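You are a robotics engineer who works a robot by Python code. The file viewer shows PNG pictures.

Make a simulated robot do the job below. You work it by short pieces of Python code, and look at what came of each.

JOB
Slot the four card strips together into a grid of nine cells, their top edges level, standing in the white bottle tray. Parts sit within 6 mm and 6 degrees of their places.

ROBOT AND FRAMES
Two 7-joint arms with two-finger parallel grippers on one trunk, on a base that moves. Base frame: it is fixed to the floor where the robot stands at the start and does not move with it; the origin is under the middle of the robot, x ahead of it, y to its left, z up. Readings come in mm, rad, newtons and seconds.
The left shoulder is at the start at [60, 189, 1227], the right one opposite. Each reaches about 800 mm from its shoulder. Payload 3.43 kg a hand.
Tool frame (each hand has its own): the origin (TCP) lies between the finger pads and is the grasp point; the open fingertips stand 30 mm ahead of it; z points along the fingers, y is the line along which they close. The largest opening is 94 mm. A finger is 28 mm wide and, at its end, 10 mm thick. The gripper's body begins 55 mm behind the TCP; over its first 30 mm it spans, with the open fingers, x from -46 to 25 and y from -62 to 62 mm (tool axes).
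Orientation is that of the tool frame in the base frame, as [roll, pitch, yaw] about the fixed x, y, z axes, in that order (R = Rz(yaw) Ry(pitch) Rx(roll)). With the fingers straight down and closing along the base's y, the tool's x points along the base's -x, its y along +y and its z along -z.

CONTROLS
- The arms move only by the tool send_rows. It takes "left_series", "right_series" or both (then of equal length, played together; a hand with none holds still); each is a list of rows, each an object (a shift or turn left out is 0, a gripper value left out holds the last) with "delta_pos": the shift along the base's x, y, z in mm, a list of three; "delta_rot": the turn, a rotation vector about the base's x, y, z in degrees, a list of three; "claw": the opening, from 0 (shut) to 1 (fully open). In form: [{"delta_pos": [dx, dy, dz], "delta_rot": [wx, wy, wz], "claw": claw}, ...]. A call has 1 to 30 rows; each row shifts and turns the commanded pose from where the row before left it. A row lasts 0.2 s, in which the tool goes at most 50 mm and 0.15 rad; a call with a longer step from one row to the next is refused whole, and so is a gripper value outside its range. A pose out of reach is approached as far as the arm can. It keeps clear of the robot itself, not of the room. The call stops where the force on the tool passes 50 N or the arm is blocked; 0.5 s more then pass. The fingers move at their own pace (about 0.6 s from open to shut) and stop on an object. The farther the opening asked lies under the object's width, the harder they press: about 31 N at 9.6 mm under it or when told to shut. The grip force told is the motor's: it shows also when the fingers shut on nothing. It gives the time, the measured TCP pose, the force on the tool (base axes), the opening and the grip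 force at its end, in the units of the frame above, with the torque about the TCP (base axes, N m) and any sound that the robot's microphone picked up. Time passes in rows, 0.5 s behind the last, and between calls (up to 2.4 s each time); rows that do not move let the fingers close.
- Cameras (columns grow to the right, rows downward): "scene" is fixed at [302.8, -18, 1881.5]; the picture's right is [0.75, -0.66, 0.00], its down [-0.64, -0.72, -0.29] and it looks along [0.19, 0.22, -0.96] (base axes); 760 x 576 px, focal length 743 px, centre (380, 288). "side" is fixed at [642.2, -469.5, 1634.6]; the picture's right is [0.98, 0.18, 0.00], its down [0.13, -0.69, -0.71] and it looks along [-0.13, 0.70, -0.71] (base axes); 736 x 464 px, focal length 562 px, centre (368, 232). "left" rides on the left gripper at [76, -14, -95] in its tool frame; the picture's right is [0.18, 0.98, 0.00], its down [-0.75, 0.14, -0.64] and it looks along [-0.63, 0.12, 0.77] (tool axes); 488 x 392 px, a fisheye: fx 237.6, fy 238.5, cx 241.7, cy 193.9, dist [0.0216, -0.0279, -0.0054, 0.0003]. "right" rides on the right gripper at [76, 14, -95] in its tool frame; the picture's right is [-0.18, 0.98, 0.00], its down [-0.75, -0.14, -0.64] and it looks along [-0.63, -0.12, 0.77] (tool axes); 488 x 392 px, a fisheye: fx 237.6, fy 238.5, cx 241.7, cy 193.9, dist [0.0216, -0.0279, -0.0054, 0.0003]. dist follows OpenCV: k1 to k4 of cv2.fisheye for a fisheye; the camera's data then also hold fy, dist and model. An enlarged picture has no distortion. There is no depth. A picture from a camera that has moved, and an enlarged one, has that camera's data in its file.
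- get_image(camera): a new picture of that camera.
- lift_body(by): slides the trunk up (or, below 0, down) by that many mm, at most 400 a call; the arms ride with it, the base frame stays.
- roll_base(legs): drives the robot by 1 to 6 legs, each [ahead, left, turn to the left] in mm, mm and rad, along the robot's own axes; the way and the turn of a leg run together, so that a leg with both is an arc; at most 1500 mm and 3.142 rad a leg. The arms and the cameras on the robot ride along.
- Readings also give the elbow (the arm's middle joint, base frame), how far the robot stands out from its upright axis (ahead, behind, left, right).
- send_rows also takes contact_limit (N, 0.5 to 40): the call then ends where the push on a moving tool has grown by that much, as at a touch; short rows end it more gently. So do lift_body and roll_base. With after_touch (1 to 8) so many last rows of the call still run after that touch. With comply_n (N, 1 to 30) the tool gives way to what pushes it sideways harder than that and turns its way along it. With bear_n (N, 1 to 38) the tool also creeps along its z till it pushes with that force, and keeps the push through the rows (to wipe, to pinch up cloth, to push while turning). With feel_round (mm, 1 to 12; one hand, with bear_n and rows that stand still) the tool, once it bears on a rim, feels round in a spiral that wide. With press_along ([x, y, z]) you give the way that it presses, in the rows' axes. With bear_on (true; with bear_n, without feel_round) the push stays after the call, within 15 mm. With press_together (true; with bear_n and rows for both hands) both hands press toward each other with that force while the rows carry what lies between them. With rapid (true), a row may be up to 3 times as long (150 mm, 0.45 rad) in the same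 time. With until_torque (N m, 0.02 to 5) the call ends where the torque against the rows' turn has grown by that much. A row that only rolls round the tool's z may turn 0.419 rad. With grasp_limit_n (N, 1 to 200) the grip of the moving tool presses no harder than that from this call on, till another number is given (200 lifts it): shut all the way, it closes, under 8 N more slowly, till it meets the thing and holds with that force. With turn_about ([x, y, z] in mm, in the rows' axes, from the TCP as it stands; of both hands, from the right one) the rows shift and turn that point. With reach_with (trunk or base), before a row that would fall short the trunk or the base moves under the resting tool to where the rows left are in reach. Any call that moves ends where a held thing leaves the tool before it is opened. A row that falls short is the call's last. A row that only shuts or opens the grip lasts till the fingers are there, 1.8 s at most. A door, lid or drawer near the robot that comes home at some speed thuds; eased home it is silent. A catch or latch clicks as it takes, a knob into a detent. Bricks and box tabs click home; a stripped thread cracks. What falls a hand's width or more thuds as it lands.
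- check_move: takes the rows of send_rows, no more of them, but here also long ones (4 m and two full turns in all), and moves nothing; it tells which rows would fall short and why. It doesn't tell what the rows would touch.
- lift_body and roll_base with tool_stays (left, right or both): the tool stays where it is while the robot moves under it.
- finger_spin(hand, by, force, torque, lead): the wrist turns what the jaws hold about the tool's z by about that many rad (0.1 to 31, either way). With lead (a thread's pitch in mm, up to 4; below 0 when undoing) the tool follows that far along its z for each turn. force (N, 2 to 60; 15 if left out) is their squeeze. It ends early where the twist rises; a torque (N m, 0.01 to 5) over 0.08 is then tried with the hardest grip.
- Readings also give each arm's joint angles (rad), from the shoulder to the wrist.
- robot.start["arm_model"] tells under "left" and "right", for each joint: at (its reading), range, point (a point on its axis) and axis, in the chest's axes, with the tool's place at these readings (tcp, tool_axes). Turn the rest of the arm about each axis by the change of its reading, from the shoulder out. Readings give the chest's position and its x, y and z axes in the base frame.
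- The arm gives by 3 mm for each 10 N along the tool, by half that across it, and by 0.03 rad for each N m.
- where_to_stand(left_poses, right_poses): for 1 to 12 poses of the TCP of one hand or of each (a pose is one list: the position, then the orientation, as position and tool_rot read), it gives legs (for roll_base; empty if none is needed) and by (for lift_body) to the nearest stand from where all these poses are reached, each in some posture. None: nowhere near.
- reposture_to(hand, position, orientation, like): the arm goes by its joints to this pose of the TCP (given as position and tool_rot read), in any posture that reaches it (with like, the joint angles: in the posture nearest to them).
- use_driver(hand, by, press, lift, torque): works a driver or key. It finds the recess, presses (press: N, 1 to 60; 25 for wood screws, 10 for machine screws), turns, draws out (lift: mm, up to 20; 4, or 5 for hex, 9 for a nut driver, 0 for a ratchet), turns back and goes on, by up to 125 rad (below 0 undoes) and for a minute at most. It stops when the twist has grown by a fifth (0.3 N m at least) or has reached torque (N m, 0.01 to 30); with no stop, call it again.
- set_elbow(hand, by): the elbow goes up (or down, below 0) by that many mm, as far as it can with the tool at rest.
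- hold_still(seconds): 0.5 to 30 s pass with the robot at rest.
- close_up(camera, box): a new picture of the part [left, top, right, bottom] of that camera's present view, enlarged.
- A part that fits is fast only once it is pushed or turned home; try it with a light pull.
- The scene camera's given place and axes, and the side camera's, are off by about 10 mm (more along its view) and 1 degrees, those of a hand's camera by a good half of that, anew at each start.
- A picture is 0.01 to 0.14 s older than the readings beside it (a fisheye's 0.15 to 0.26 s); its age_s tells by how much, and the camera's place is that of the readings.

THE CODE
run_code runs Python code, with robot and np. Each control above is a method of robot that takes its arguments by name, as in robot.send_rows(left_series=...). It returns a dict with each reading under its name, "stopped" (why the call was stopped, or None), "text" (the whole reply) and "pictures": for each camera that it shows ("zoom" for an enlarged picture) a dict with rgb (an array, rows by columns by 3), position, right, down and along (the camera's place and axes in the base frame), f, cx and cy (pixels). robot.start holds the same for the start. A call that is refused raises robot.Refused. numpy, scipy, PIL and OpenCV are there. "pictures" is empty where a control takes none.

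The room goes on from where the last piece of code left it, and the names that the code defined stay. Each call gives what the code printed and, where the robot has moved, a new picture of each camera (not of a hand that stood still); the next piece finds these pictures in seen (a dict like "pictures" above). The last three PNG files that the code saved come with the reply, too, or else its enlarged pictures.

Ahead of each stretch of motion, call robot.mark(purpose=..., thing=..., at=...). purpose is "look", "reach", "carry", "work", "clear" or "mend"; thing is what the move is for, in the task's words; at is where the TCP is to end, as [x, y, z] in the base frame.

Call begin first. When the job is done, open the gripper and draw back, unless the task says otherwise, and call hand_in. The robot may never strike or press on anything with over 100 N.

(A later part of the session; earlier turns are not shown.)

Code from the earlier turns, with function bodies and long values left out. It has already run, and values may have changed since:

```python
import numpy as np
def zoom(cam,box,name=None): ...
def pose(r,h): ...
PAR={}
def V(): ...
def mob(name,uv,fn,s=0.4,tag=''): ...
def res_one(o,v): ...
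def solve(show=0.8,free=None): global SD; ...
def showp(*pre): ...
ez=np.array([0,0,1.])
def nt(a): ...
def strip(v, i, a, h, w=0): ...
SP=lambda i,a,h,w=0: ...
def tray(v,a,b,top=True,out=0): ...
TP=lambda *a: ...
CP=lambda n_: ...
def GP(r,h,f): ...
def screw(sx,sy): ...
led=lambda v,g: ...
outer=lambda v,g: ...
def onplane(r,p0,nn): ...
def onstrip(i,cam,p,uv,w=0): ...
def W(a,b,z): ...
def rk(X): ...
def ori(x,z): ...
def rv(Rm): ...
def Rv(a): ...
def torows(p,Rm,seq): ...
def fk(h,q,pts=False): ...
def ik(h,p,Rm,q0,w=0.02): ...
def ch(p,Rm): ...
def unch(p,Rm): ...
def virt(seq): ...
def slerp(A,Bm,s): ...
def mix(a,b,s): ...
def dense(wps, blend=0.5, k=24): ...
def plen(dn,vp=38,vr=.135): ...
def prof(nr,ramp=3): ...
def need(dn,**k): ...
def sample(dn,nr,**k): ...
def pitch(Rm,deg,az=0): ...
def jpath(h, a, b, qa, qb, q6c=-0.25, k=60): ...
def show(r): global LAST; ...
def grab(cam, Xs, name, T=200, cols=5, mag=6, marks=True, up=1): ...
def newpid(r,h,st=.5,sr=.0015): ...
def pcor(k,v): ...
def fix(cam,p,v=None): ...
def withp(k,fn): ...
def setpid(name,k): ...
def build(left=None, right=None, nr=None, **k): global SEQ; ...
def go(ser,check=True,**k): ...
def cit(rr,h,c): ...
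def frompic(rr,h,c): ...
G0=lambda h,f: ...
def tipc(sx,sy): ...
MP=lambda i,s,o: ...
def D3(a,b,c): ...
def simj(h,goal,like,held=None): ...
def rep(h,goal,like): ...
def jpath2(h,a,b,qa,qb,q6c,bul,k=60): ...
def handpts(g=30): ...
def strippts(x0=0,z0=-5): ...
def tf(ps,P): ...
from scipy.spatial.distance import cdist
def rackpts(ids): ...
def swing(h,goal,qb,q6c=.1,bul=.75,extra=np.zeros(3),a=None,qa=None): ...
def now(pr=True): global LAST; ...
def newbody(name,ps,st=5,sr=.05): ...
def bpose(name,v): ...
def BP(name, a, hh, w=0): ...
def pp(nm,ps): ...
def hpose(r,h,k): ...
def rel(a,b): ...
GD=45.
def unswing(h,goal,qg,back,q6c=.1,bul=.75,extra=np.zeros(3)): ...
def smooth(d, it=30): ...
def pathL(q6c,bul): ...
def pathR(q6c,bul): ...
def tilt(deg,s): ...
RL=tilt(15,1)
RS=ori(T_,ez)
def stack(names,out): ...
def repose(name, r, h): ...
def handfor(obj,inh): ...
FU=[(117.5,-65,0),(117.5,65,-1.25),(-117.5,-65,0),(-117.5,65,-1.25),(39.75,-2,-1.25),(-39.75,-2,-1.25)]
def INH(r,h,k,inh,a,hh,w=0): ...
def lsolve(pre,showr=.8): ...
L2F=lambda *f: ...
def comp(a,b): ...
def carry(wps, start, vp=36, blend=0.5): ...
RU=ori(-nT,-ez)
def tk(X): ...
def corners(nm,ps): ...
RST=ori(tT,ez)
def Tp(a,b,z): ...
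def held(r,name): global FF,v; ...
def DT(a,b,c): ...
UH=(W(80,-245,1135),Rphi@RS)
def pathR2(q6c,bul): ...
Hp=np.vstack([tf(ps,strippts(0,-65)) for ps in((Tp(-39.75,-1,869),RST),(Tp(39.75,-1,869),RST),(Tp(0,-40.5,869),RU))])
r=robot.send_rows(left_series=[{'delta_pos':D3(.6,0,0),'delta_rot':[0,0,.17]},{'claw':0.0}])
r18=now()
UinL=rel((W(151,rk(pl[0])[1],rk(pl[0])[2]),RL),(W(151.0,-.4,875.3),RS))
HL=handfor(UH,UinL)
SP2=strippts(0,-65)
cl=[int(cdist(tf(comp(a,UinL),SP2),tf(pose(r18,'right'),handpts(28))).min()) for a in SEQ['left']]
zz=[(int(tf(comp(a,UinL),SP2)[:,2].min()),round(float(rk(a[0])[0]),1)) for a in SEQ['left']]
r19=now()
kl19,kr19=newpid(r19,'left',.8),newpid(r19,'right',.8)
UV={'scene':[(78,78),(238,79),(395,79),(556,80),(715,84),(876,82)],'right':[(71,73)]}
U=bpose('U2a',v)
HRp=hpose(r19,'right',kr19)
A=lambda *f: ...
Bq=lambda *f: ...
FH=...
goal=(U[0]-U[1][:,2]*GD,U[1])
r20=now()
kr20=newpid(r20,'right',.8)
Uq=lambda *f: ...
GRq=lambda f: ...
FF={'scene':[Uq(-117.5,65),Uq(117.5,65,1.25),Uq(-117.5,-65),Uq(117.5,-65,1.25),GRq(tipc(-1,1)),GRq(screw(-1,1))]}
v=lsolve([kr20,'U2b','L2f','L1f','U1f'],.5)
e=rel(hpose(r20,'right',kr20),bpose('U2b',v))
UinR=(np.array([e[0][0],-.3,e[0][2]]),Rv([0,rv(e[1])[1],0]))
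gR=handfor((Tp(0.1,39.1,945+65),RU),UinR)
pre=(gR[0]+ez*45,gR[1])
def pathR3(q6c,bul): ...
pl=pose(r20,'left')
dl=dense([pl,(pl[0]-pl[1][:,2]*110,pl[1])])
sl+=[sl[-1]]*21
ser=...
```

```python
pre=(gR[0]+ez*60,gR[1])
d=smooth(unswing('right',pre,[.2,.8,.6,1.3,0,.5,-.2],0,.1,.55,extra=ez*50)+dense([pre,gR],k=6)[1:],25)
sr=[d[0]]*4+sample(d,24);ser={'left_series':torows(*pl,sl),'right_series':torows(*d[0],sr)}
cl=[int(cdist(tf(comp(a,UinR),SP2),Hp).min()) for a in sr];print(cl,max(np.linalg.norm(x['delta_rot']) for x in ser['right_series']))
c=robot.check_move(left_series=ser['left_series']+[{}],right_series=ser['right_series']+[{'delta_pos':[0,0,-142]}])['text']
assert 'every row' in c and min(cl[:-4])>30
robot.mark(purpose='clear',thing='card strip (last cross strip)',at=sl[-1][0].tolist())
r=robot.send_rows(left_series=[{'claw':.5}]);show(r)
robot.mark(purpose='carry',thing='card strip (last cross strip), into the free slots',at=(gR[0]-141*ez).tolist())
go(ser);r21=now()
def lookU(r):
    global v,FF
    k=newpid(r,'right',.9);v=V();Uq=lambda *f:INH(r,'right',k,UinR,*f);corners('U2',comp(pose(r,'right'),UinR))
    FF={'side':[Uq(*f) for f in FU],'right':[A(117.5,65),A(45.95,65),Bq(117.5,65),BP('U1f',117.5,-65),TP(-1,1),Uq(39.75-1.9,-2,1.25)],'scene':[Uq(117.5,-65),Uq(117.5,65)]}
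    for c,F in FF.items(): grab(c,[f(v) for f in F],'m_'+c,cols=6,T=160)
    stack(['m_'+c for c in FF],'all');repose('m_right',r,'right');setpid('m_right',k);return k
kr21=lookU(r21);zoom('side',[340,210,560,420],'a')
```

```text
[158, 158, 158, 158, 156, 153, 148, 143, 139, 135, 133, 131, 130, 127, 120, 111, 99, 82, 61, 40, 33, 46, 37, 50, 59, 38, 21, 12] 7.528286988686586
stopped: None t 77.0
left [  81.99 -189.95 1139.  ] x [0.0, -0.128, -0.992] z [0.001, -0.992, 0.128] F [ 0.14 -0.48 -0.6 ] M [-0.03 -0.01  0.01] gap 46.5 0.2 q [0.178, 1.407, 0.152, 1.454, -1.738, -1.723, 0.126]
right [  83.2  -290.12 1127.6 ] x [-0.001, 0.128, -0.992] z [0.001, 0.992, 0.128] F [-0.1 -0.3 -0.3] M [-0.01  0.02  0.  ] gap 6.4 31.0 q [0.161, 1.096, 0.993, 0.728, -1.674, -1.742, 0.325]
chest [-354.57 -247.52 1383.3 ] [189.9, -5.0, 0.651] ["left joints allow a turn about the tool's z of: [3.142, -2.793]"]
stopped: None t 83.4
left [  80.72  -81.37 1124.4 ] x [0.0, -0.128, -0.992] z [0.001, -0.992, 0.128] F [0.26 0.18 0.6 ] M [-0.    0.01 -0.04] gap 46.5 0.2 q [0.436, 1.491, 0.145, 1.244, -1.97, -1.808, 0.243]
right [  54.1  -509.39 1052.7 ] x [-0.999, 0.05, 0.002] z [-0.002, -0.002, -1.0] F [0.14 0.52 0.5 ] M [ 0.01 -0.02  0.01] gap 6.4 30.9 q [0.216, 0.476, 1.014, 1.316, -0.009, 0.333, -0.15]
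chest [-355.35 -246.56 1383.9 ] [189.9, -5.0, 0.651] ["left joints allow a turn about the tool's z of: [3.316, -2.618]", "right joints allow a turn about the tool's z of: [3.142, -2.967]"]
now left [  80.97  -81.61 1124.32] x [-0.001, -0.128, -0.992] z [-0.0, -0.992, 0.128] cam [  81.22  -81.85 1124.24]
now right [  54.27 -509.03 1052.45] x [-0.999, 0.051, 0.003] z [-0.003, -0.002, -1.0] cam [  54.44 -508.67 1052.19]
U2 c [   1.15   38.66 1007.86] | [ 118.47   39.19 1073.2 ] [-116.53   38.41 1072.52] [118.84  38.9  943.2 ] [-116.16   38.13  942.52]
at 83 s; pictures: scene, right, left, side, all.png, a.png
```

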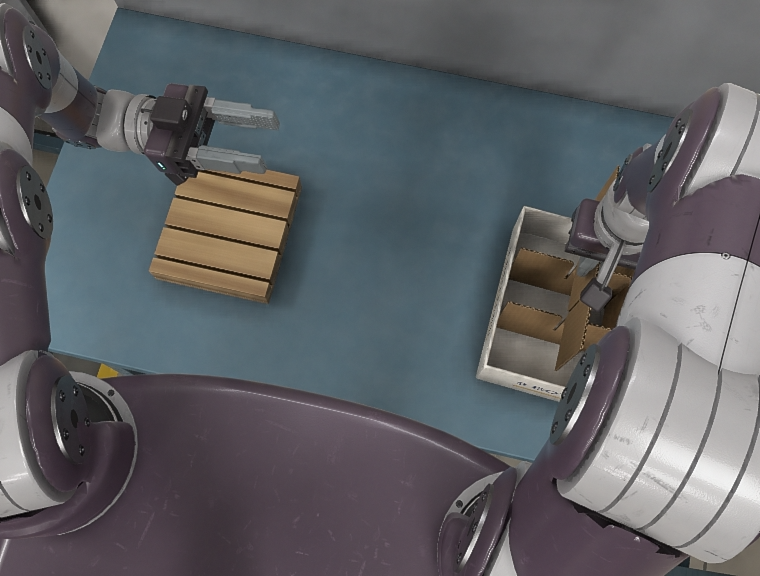

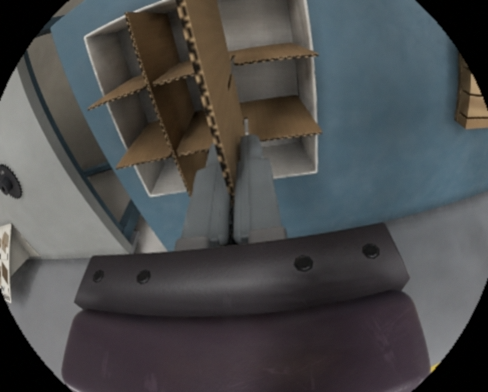

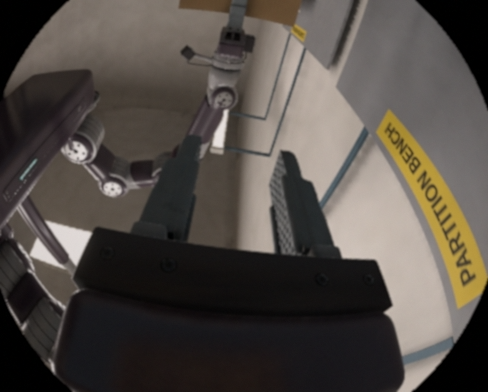

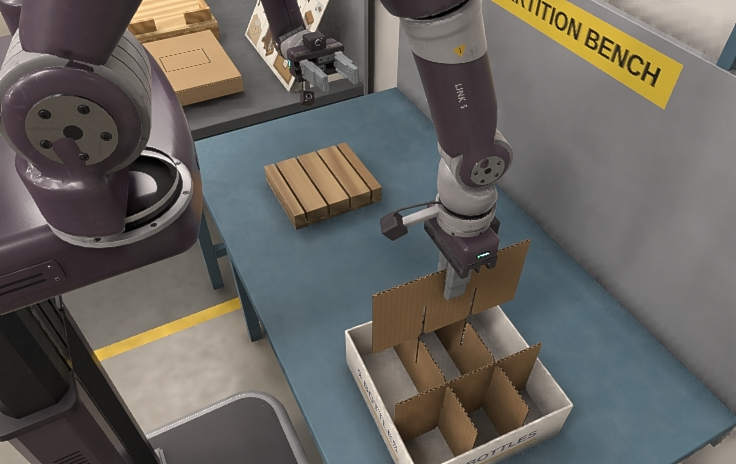

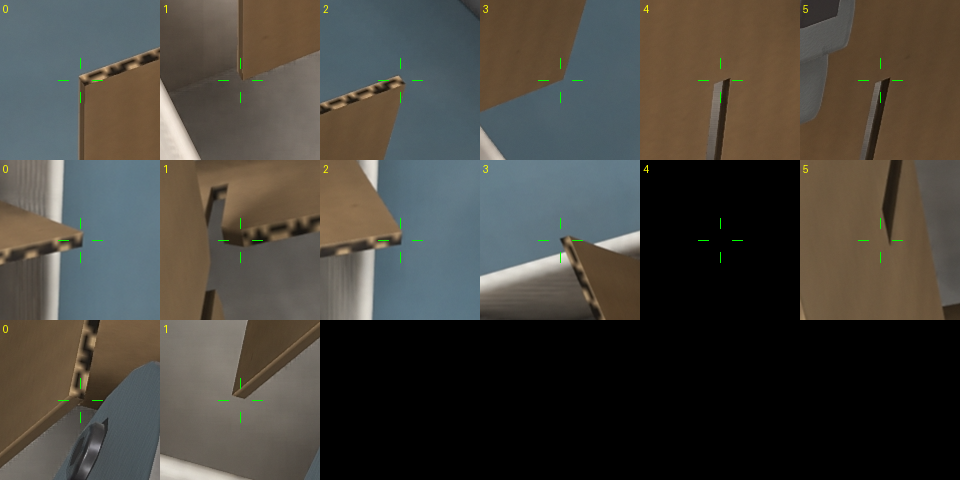

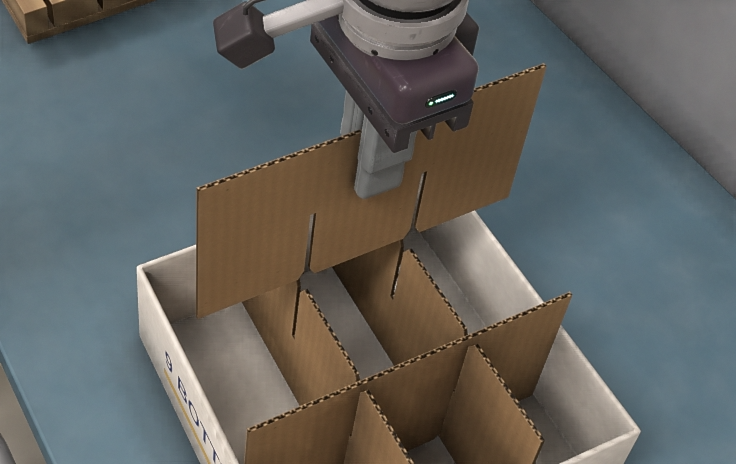

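```python
robot.mark(purpose='work',thing='card strip (last cross strip), slot it in',at=(pose(r21,'right')[0]-139*ez).tolist())
go({'right_series':[{'delta_pos':DT(-1.1,.5,-3)}]+[{'delta_pos':DT(0,0,-5)}]*9},contact_limit=4);r22=now()
kr22=lookU(r22);zoom('side',[340,230,560,440],'a')
```

```text
stopped: None t 85.8
left [  81.24  -81.51 1124.3 ] x [0.0, -0.128, -0.992] z [0.001, -0.992, 0.128] F [-0.94  0.08 -0.4 ] M [0.   0.02 0.  ] gap 46.5 0.1 q [0.436, 1.491, 0.143, 1.243, -1.97, -1.808, 0.243]
right [  51.8  -508.28 1007.9 ] x [-0.999, 0.05, 0.004] z [-0.004, -0.002, -1.0] F [-0.04  0.28  0.  ] M [-0.01 -0.01  0.03] gap 6.4 31.1 q [0.216, 0.627, 1.023, 1.22, -0.01, 0.271, -0.148]
chest [-355.03 -246.8  1383.8 ] [189.9, -5.0, 0.651] ["right joints allow a turn about the tool's z of: [3.142, -2.793]"]
now left [  81.46  -81.73 1124.17] x [-0.001, -0.128, -0.992] z [-0.0, -0.992, 0.128] cam [  81.68  -81.94 1124.03]
now right [  52.51 -508.66 1007.76] x [-0.999, 0.051, 0.004] z [-0.004, -0.002, -1.0] cam [  53.22 -509.05 1007.62]
U2 c [ -0.69  38.9  963.17] | [ 116.72   39.46 1028.32] [-118.27   38.69 1028.02] [116.89  39.12 898.32] [-118.11   38.34  898.02]
at 86 s; pictures: scene, right, side, all.png, a.png
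```

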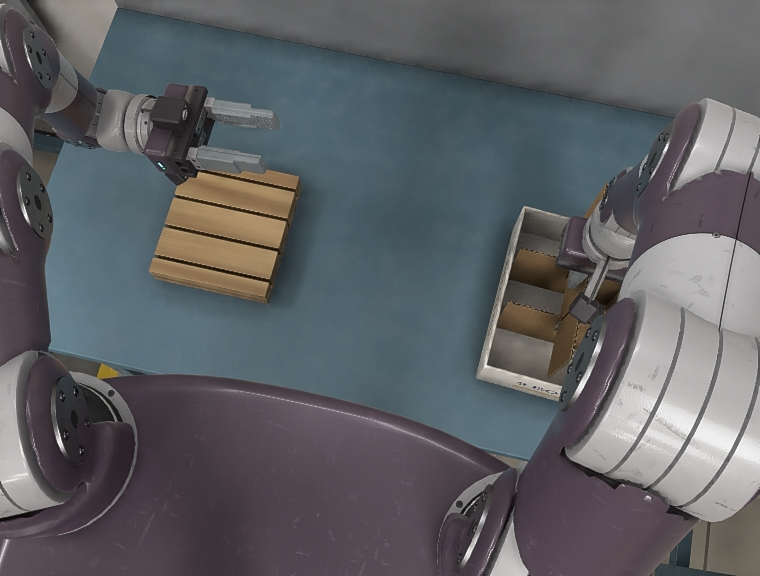

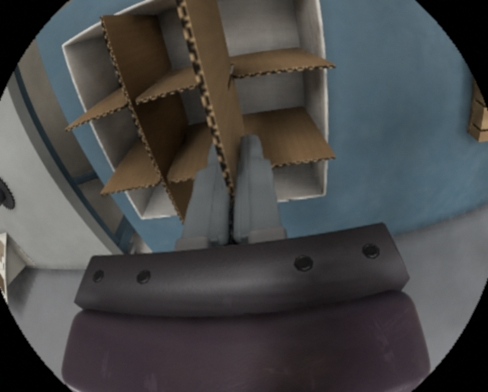

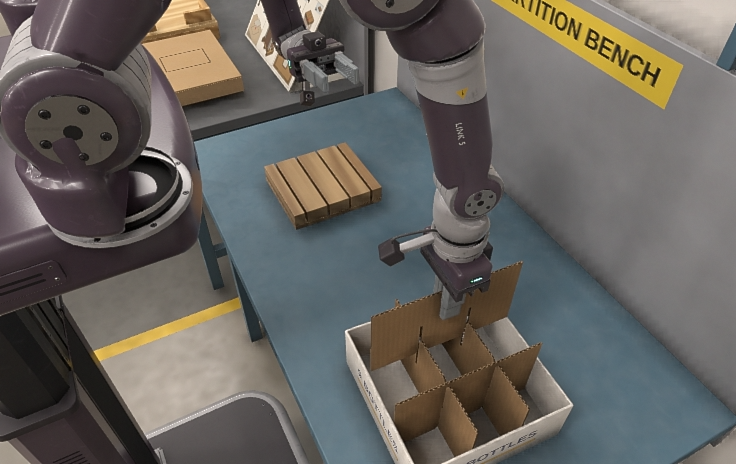

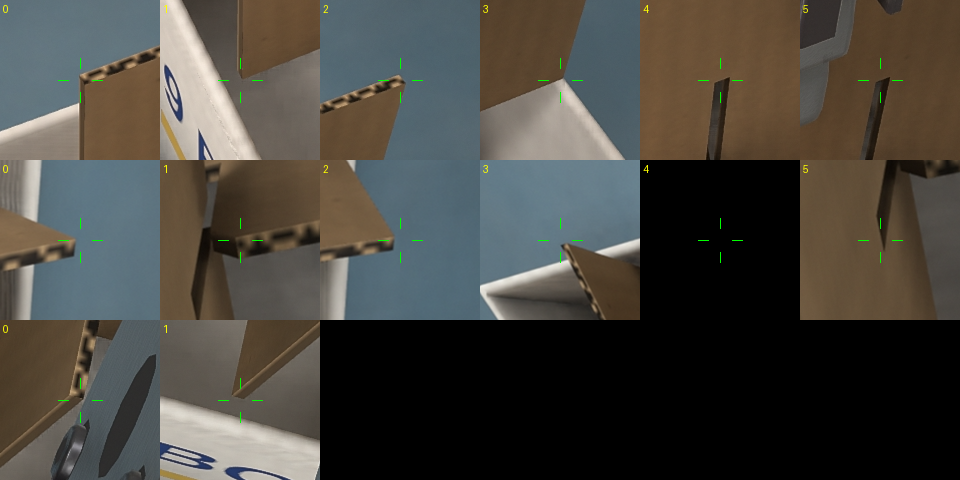

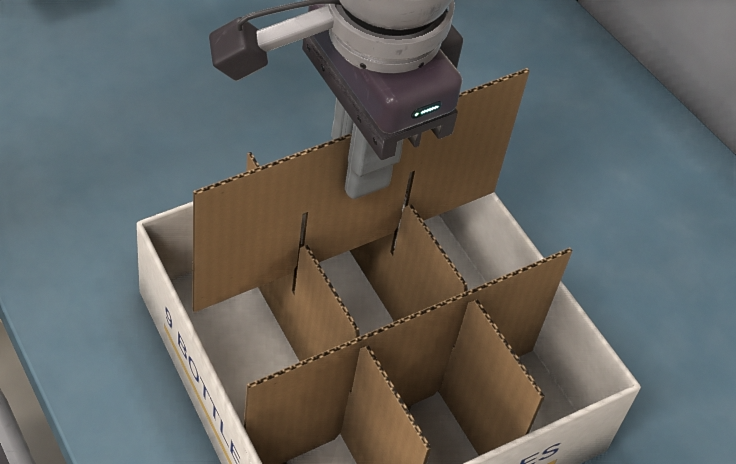

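```python
go({'right_series':[{'delta_pos':DT(.6,0,-5)}]+[{'delta_pos':DT(.06,0,-5)}]*17+[{'delta_pos':DT(0,0,-1.5)}]*6},contact_limit=5);r23=now()
corners('U2',comp(pose(r23,'right'),UinR));zoom('side',[330,260,590,464],'a')
```

```text
stopped: stopped in row 4 (right hand): the force on the tool changed by as much as was asked; the commanded pose now lies on the row's line, as far along as the tool got t 87.0
left [  82.78  -81.29 1125.  ] x [-0.0, -0.128, -0.992] z [0.003, -0.992, 0.128] F [0.28 0.04 0.7 ] M [-0.03  0.03 -0.02] gap 46.5 0.0 q [0.436, 1.491, 0.143, 1.243, -1.969, -1.81, 0.243]
right [  54.22 -508.23  999.9 ] x [-0.999, 0.05, 0.004] z [-0.004, -0.002, -1.0] F [-0.84  0.38 -0.4 ] M [-0.02  0.01 -0.03] gap 6.4 30.7 q [0.215, 0.658, 1.019, 1.201, -0.01, 0.264, -0.147]
chest [-354.23 -246.4  1384.3 ] [189.9, -5.0, 0.651] ["right joints allow a turn about the tool's z of: [3.142, -2.793]", "stopped in row 4 (right hand): the force on the tool changed by as much as was asked; the commanded pose now lies on the row's line, as far along as the tool got"]
now left [  82.34  -81.44 1124.7 ] x [-0.002, -0.128, -0.992] z [0.001, -0.992, 0.128] cam [  81.9   -81.58 1124.4 ]
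now right [  54.41 -508.03  999.33] x [-0.999, 0.051, 0.004] z [-0.004, -0.003, -1.0] cam [  54.59 -507.83  998.76]
U2 c [  1.17  39.61 954.75] | [ 118.58   40.28 1019.92] [-116.42   39.37 1019.57] [118.77  39.85 889.92] [-116.23   38.94  889.58]
at 87 s; pictures: scene, right, side, a.png
```

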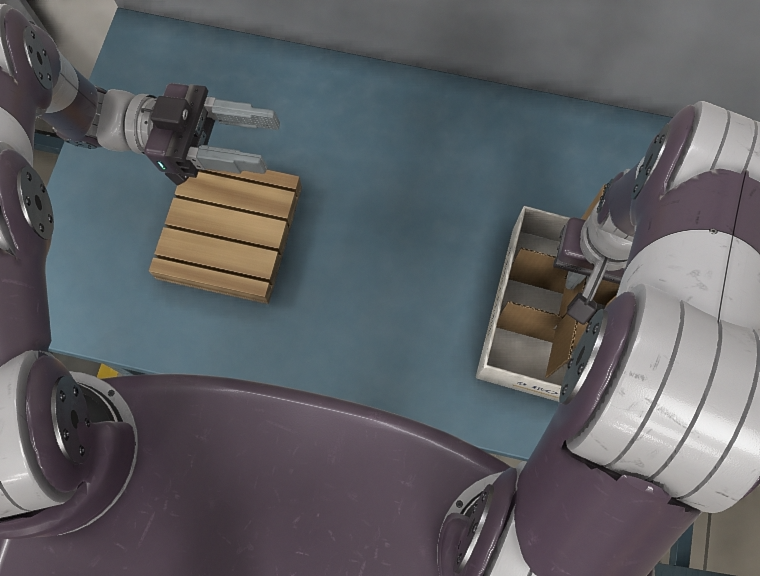

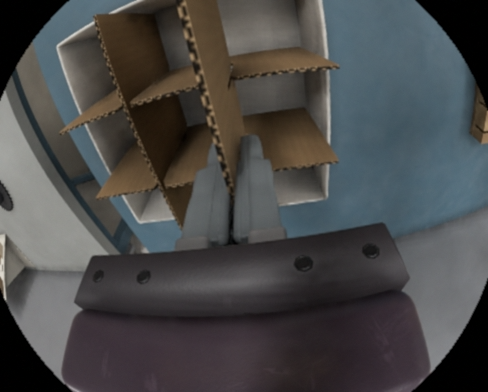

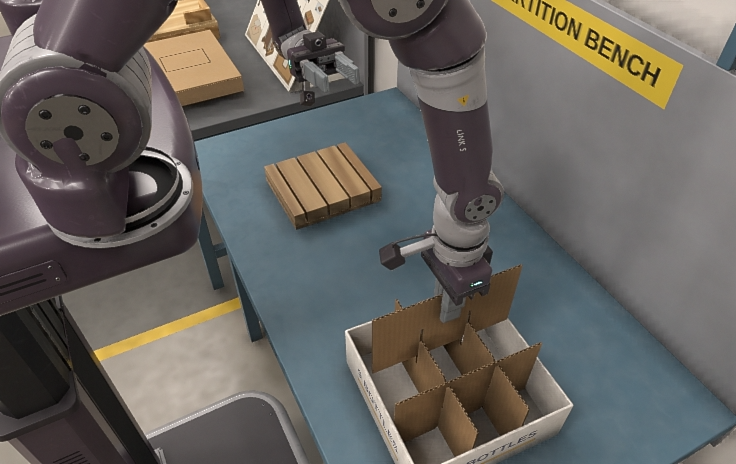

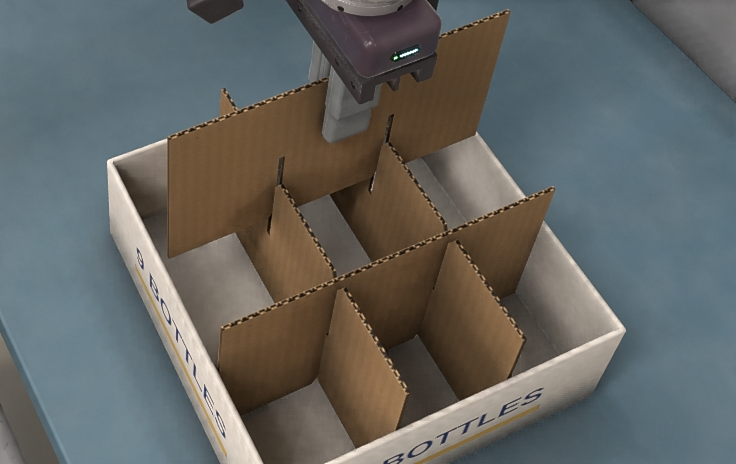

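```python
kr23=lookU(r23);U=comp(pose(r23,'right'),UinR)
grab('side',[tf(U,np.array([a,0,65.])) for a in(117.5,-117.5)],'c2',T=480,up=3,marks=False)
```

```text
U2 c [  1.17  39.61 954.75] | [ 118.58   40.28 1019.92] [-116.42   39.37 1019.57] [118.77  39.85 889.92] [-116.23   38.94  889.58]
at 87 s; pictures: all.png, c2.png
```

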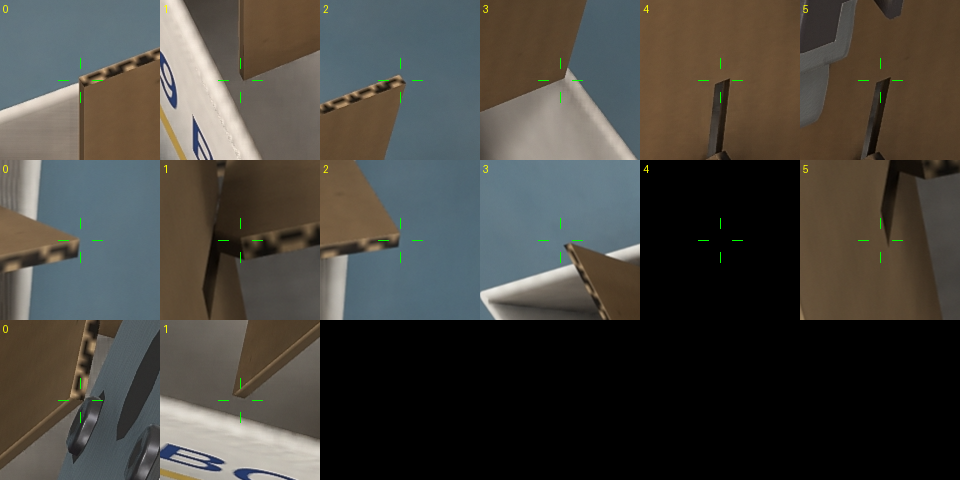

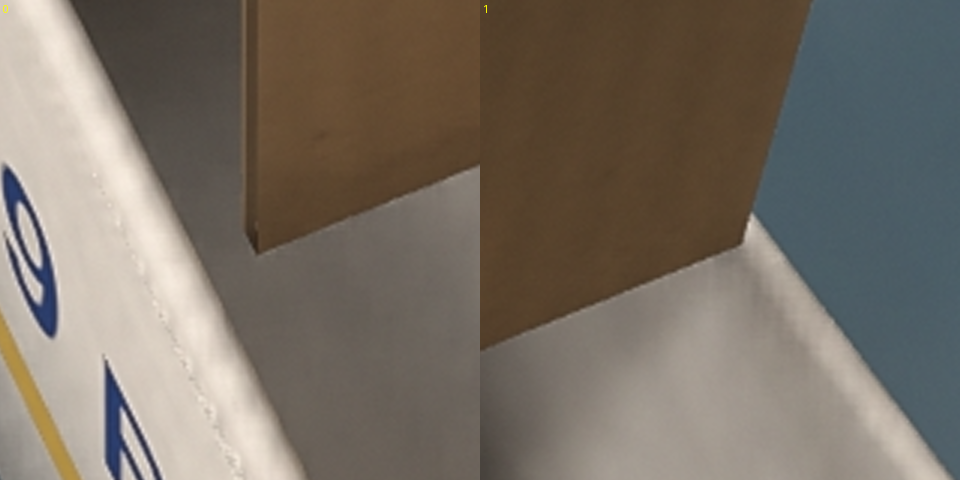

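```python
go({'right_series':[{'delta_pos':DT(-1.7,-.2,0)}]+[{'delta_pos':DT(0,0,-2)}]+[{'delta_pos':DT(.02,0,-5)}]*16+[{'delta_pos':DT(0,0,-1.5)}]*6},contact_limit=5);r24=now()
corners('U2',comp(pose(r24,'right'),UinR));zoom('side',[330,260,590,464],'a')
```

```text
stopped: stopped in row 23 (right hand): the force on the tool changed by as much as was asked; the commanded pose now lies on the row's line, as far along as the tool got t 92.1
left [  82.28  -81.29 1125.2 ] x [-0.0, -0.129, -0.992] z [-0.0, -0.992, 0.129] F [0.38 0.34 0.5 ] M [-0.01 -0.01  0.03] gap 46.5 0.1 q [0.436, 1.491, 0.143, 1.244, -1.97, -1.808, 0.243]
right [  50.96 -510.4   915.4 ] x [-0.999, 0.052, 0.007] z [-0.007, -0.005, -1.0] F [ 0.22 -0.04  1.7 ] M [0.01 0.1  0.01] gap 6.4 31.6 q [0.218, 0.99, 0.97, 0.983, -0.014, 0.204, -0.145]
chest [-354.53 -246.3  1384.3 ] [189.9, -5.0, 0.651] ["right joints allow a turn about the tool's z of: [3.142, -2.793]", "stopped in row 23 (right hand): the force on the tool changed by as much as was asked; the commanded pose now lies on the row's line, as far along as the tool got"]
now left [  81.87  -81.46 1124.85] x [-0.002, -0.129, -0.992] z [-0.0, -0.992, 0.129] cam [  81.45  -81.63 1124.51]
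now right [  51.05 -509.85  914.77] x [-0.999, 0.052, 0.007] z [-0.008, -0.003, -1.0] cam [  51.14 -509.3   914.14]
U2 c [ -2.24  37.58 870.19] | [115.39  38.09 934.95] [-119.61   37.58  935.42] [115.13  37.59 804.95] [-119.87   37.08  805.42]
at 92 s; pictures: scene, right, side, a.png
```

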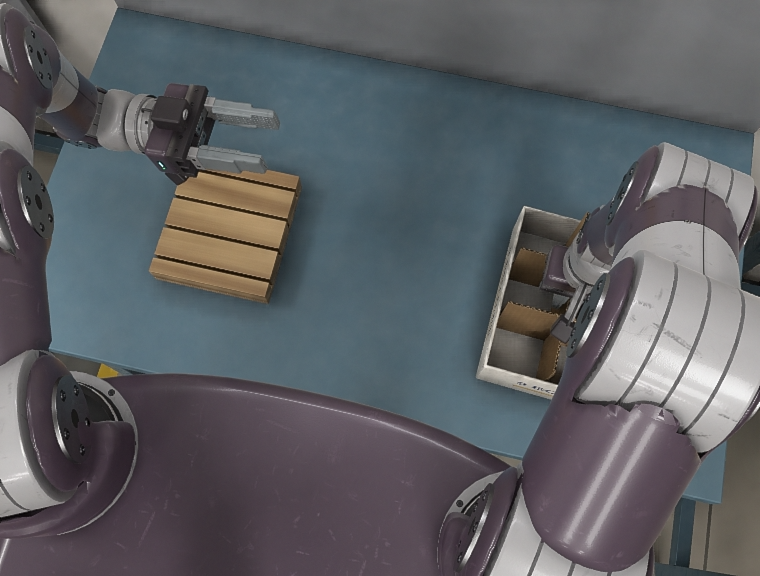

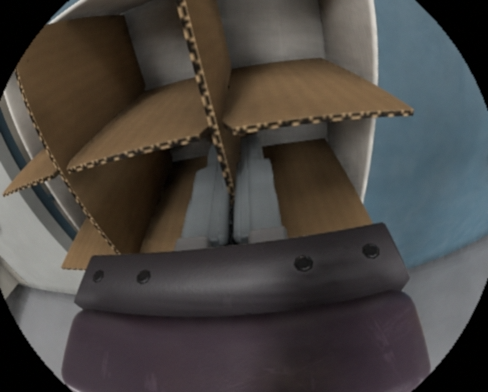

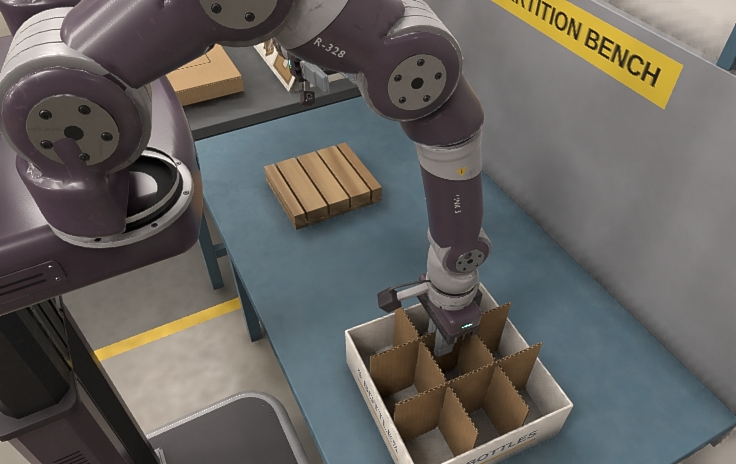

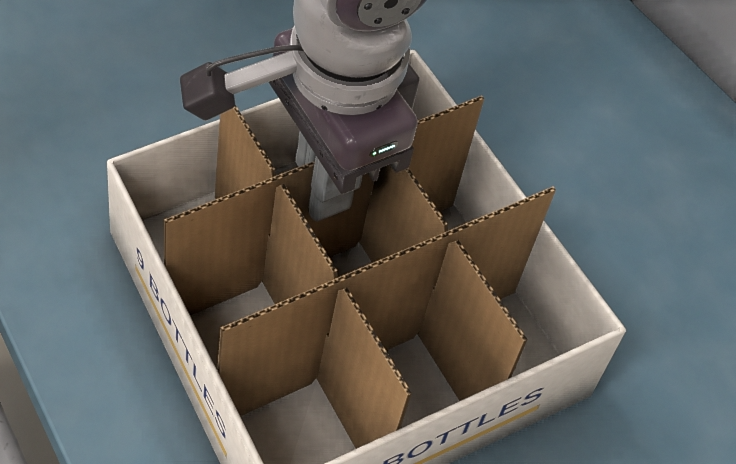

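```python
p,Rm=pose(r24,'right');end=(W(0,-470,1110),Rm)
robot.mark(purpose='clear',thing='grid of card strips in the white bottle tray',at=end[0].tolist())
ser=build(right=dict(w=[(p+ez*140,Rm),end],blend=[(.4,.6)]))
ser['right_series'][5]['claw']=.5
ser['right_series']=[{'claw':.3}]+ser['right_series']
r=robot.send_rows(right_series=ser['right_series'][:1]);show(r)
assert r['right_finger_gap']>20
go({'right_series':ser['right_series'][1:]});r25=now()
ends=[(-41,116),(-40,-119),(38.5,116),(39.5,-119),(-119,38),(116,38),(-118,-41.5),(117,-41)]
Xs=[Tp(a,b,934) for a,b in ends]+[tray(v,-1,1),tray(v,1,-1)]
grab('side',Xs,'f_side');grab('right',Xs,'f_right');stack(['f_side','f_right'],'fin')
zoom('side',[330,270,590,464],'a');zoom('right',[40,20,290,240],'c')
```

```text
stopped: None t 92.8
left [  79.86  -80.85 1126.2 ] x [0.0, -0.127, -0.992] z [-0.002, -0.992, 0.127] F [0.04 0.22 0.3 ] M [ 0.01 -0.04  0.01] gap 46.5 0.0 q [0.436, 1.491, 0.145, 1.244, -1.97, -1.808, 0.243]
right [  51.22 -509.22  912.7 ] x [-0.999, 0.05, 0.002] z [-0.002, -0.001, -1.0] F [-0.5  0.5 -0.2] M [0.01 0.02 0.01] gap 28.4 0.0 q [0.22, 0.988, 0.972, 0.984, -0.005, 0.195, -0.155]
chest [-354.67 -246.32 1384.3 ] [189.9, -5.0, 0.651] ["right joints allow a turn about the tool's z of: [3.142, -2.793]"]
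stopped: None t 94.9
left [  79.6   -80.53 1126.2 ] x [0.0, -0.129, -0.992] z [-0.0, -0.992, 0.129] F [ 0.78 -0.46 -0.3 ] M [-0.03 -0.03 -0.02] gap 46.5 0.1 q [0.436, 1.487, 0.143, 1.246, -1.969, -1.81, 0.244]
right [   2.05 -467.46 1111.4 ] x [-0.999, 0.05, 0.0] z [-0.0, -0.007, -1.0] F [-0.52  0.14 -0.1 ] M [-0.02  0.01  0.  ] gap 47.4 0.0 q [0.112, 0.119, 1.1, 1.607, -0.019, 0.318, -0.037]
chest [-354.81 -246.34 1381.3 ] [189.9, -5.1, 0.651] ["right joints allow a turn about the tool's z of: [2.967, -2.967]"]
now left [  80.76  -80.71 1125.44] x [-0.001, -0.129, -0.992] z [0.0, -0.992, 0.129] cam [  81.92  -80.89 1124.67]
now right [   2.16 -467.18 1110.75] x [-0.999, 0.052, 0.001] z [-0.002, -0.006, -1.0] cam [   2.27 -466.89 1110.09]
at 95 s; pictures: scene, right, side, fin.png, a.png, c.png
```

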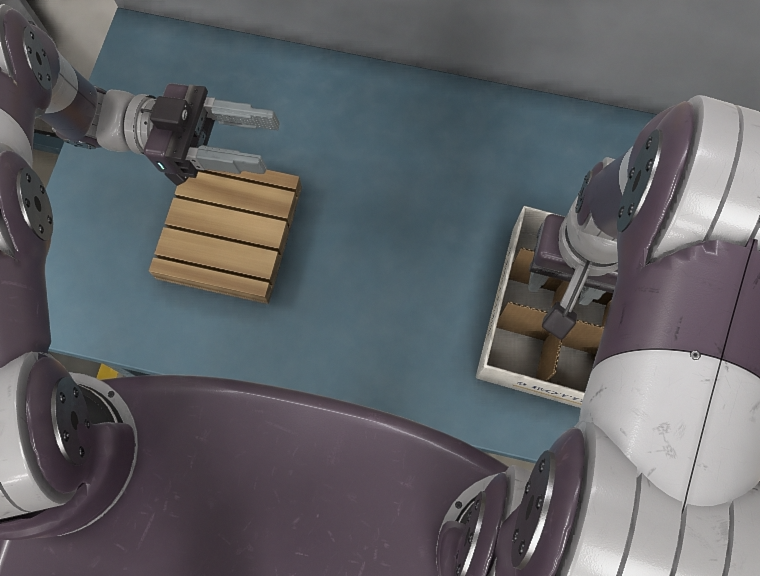

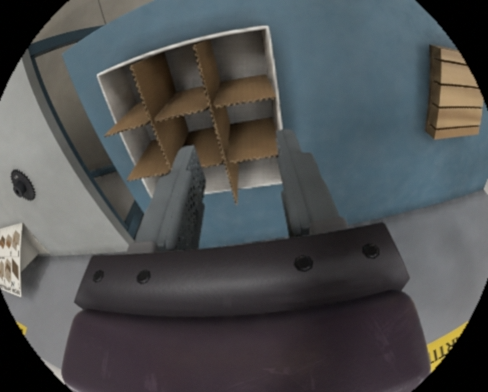

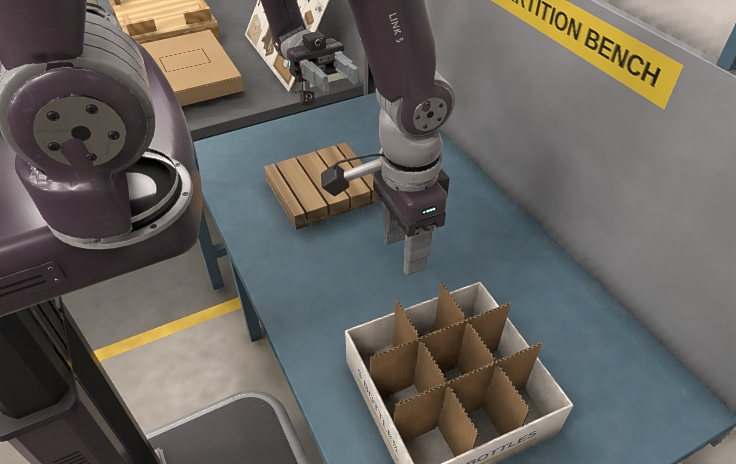

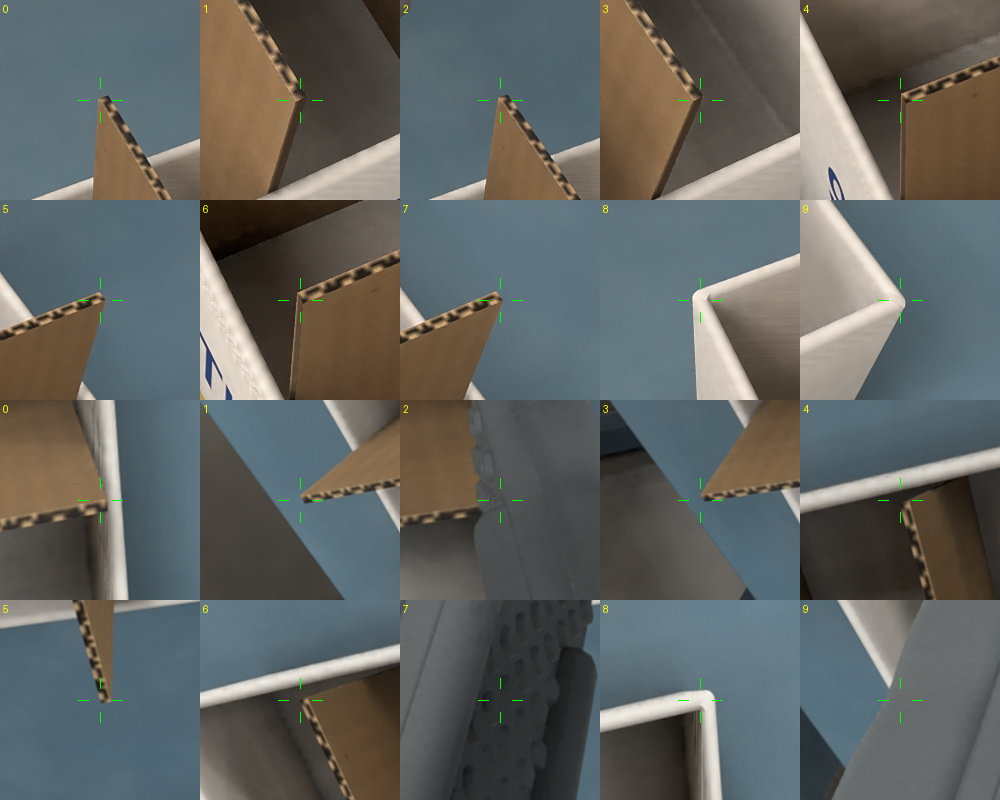

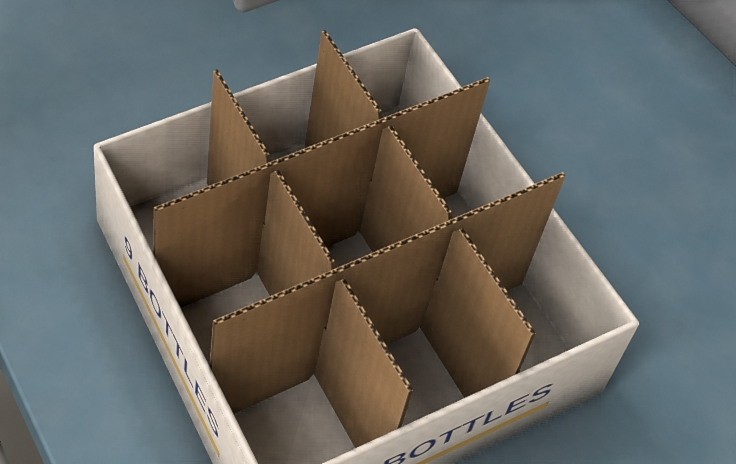

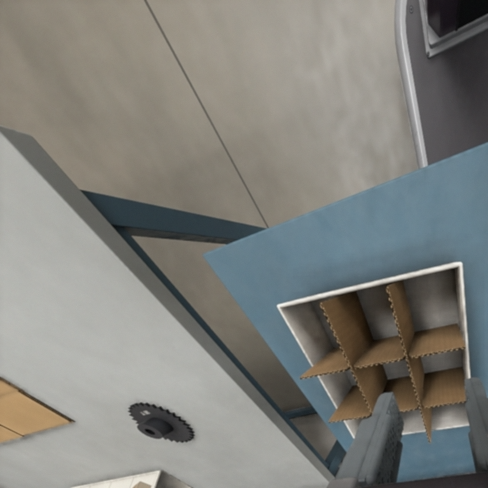

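Request:
hand_in()

```text
Handed in.
```

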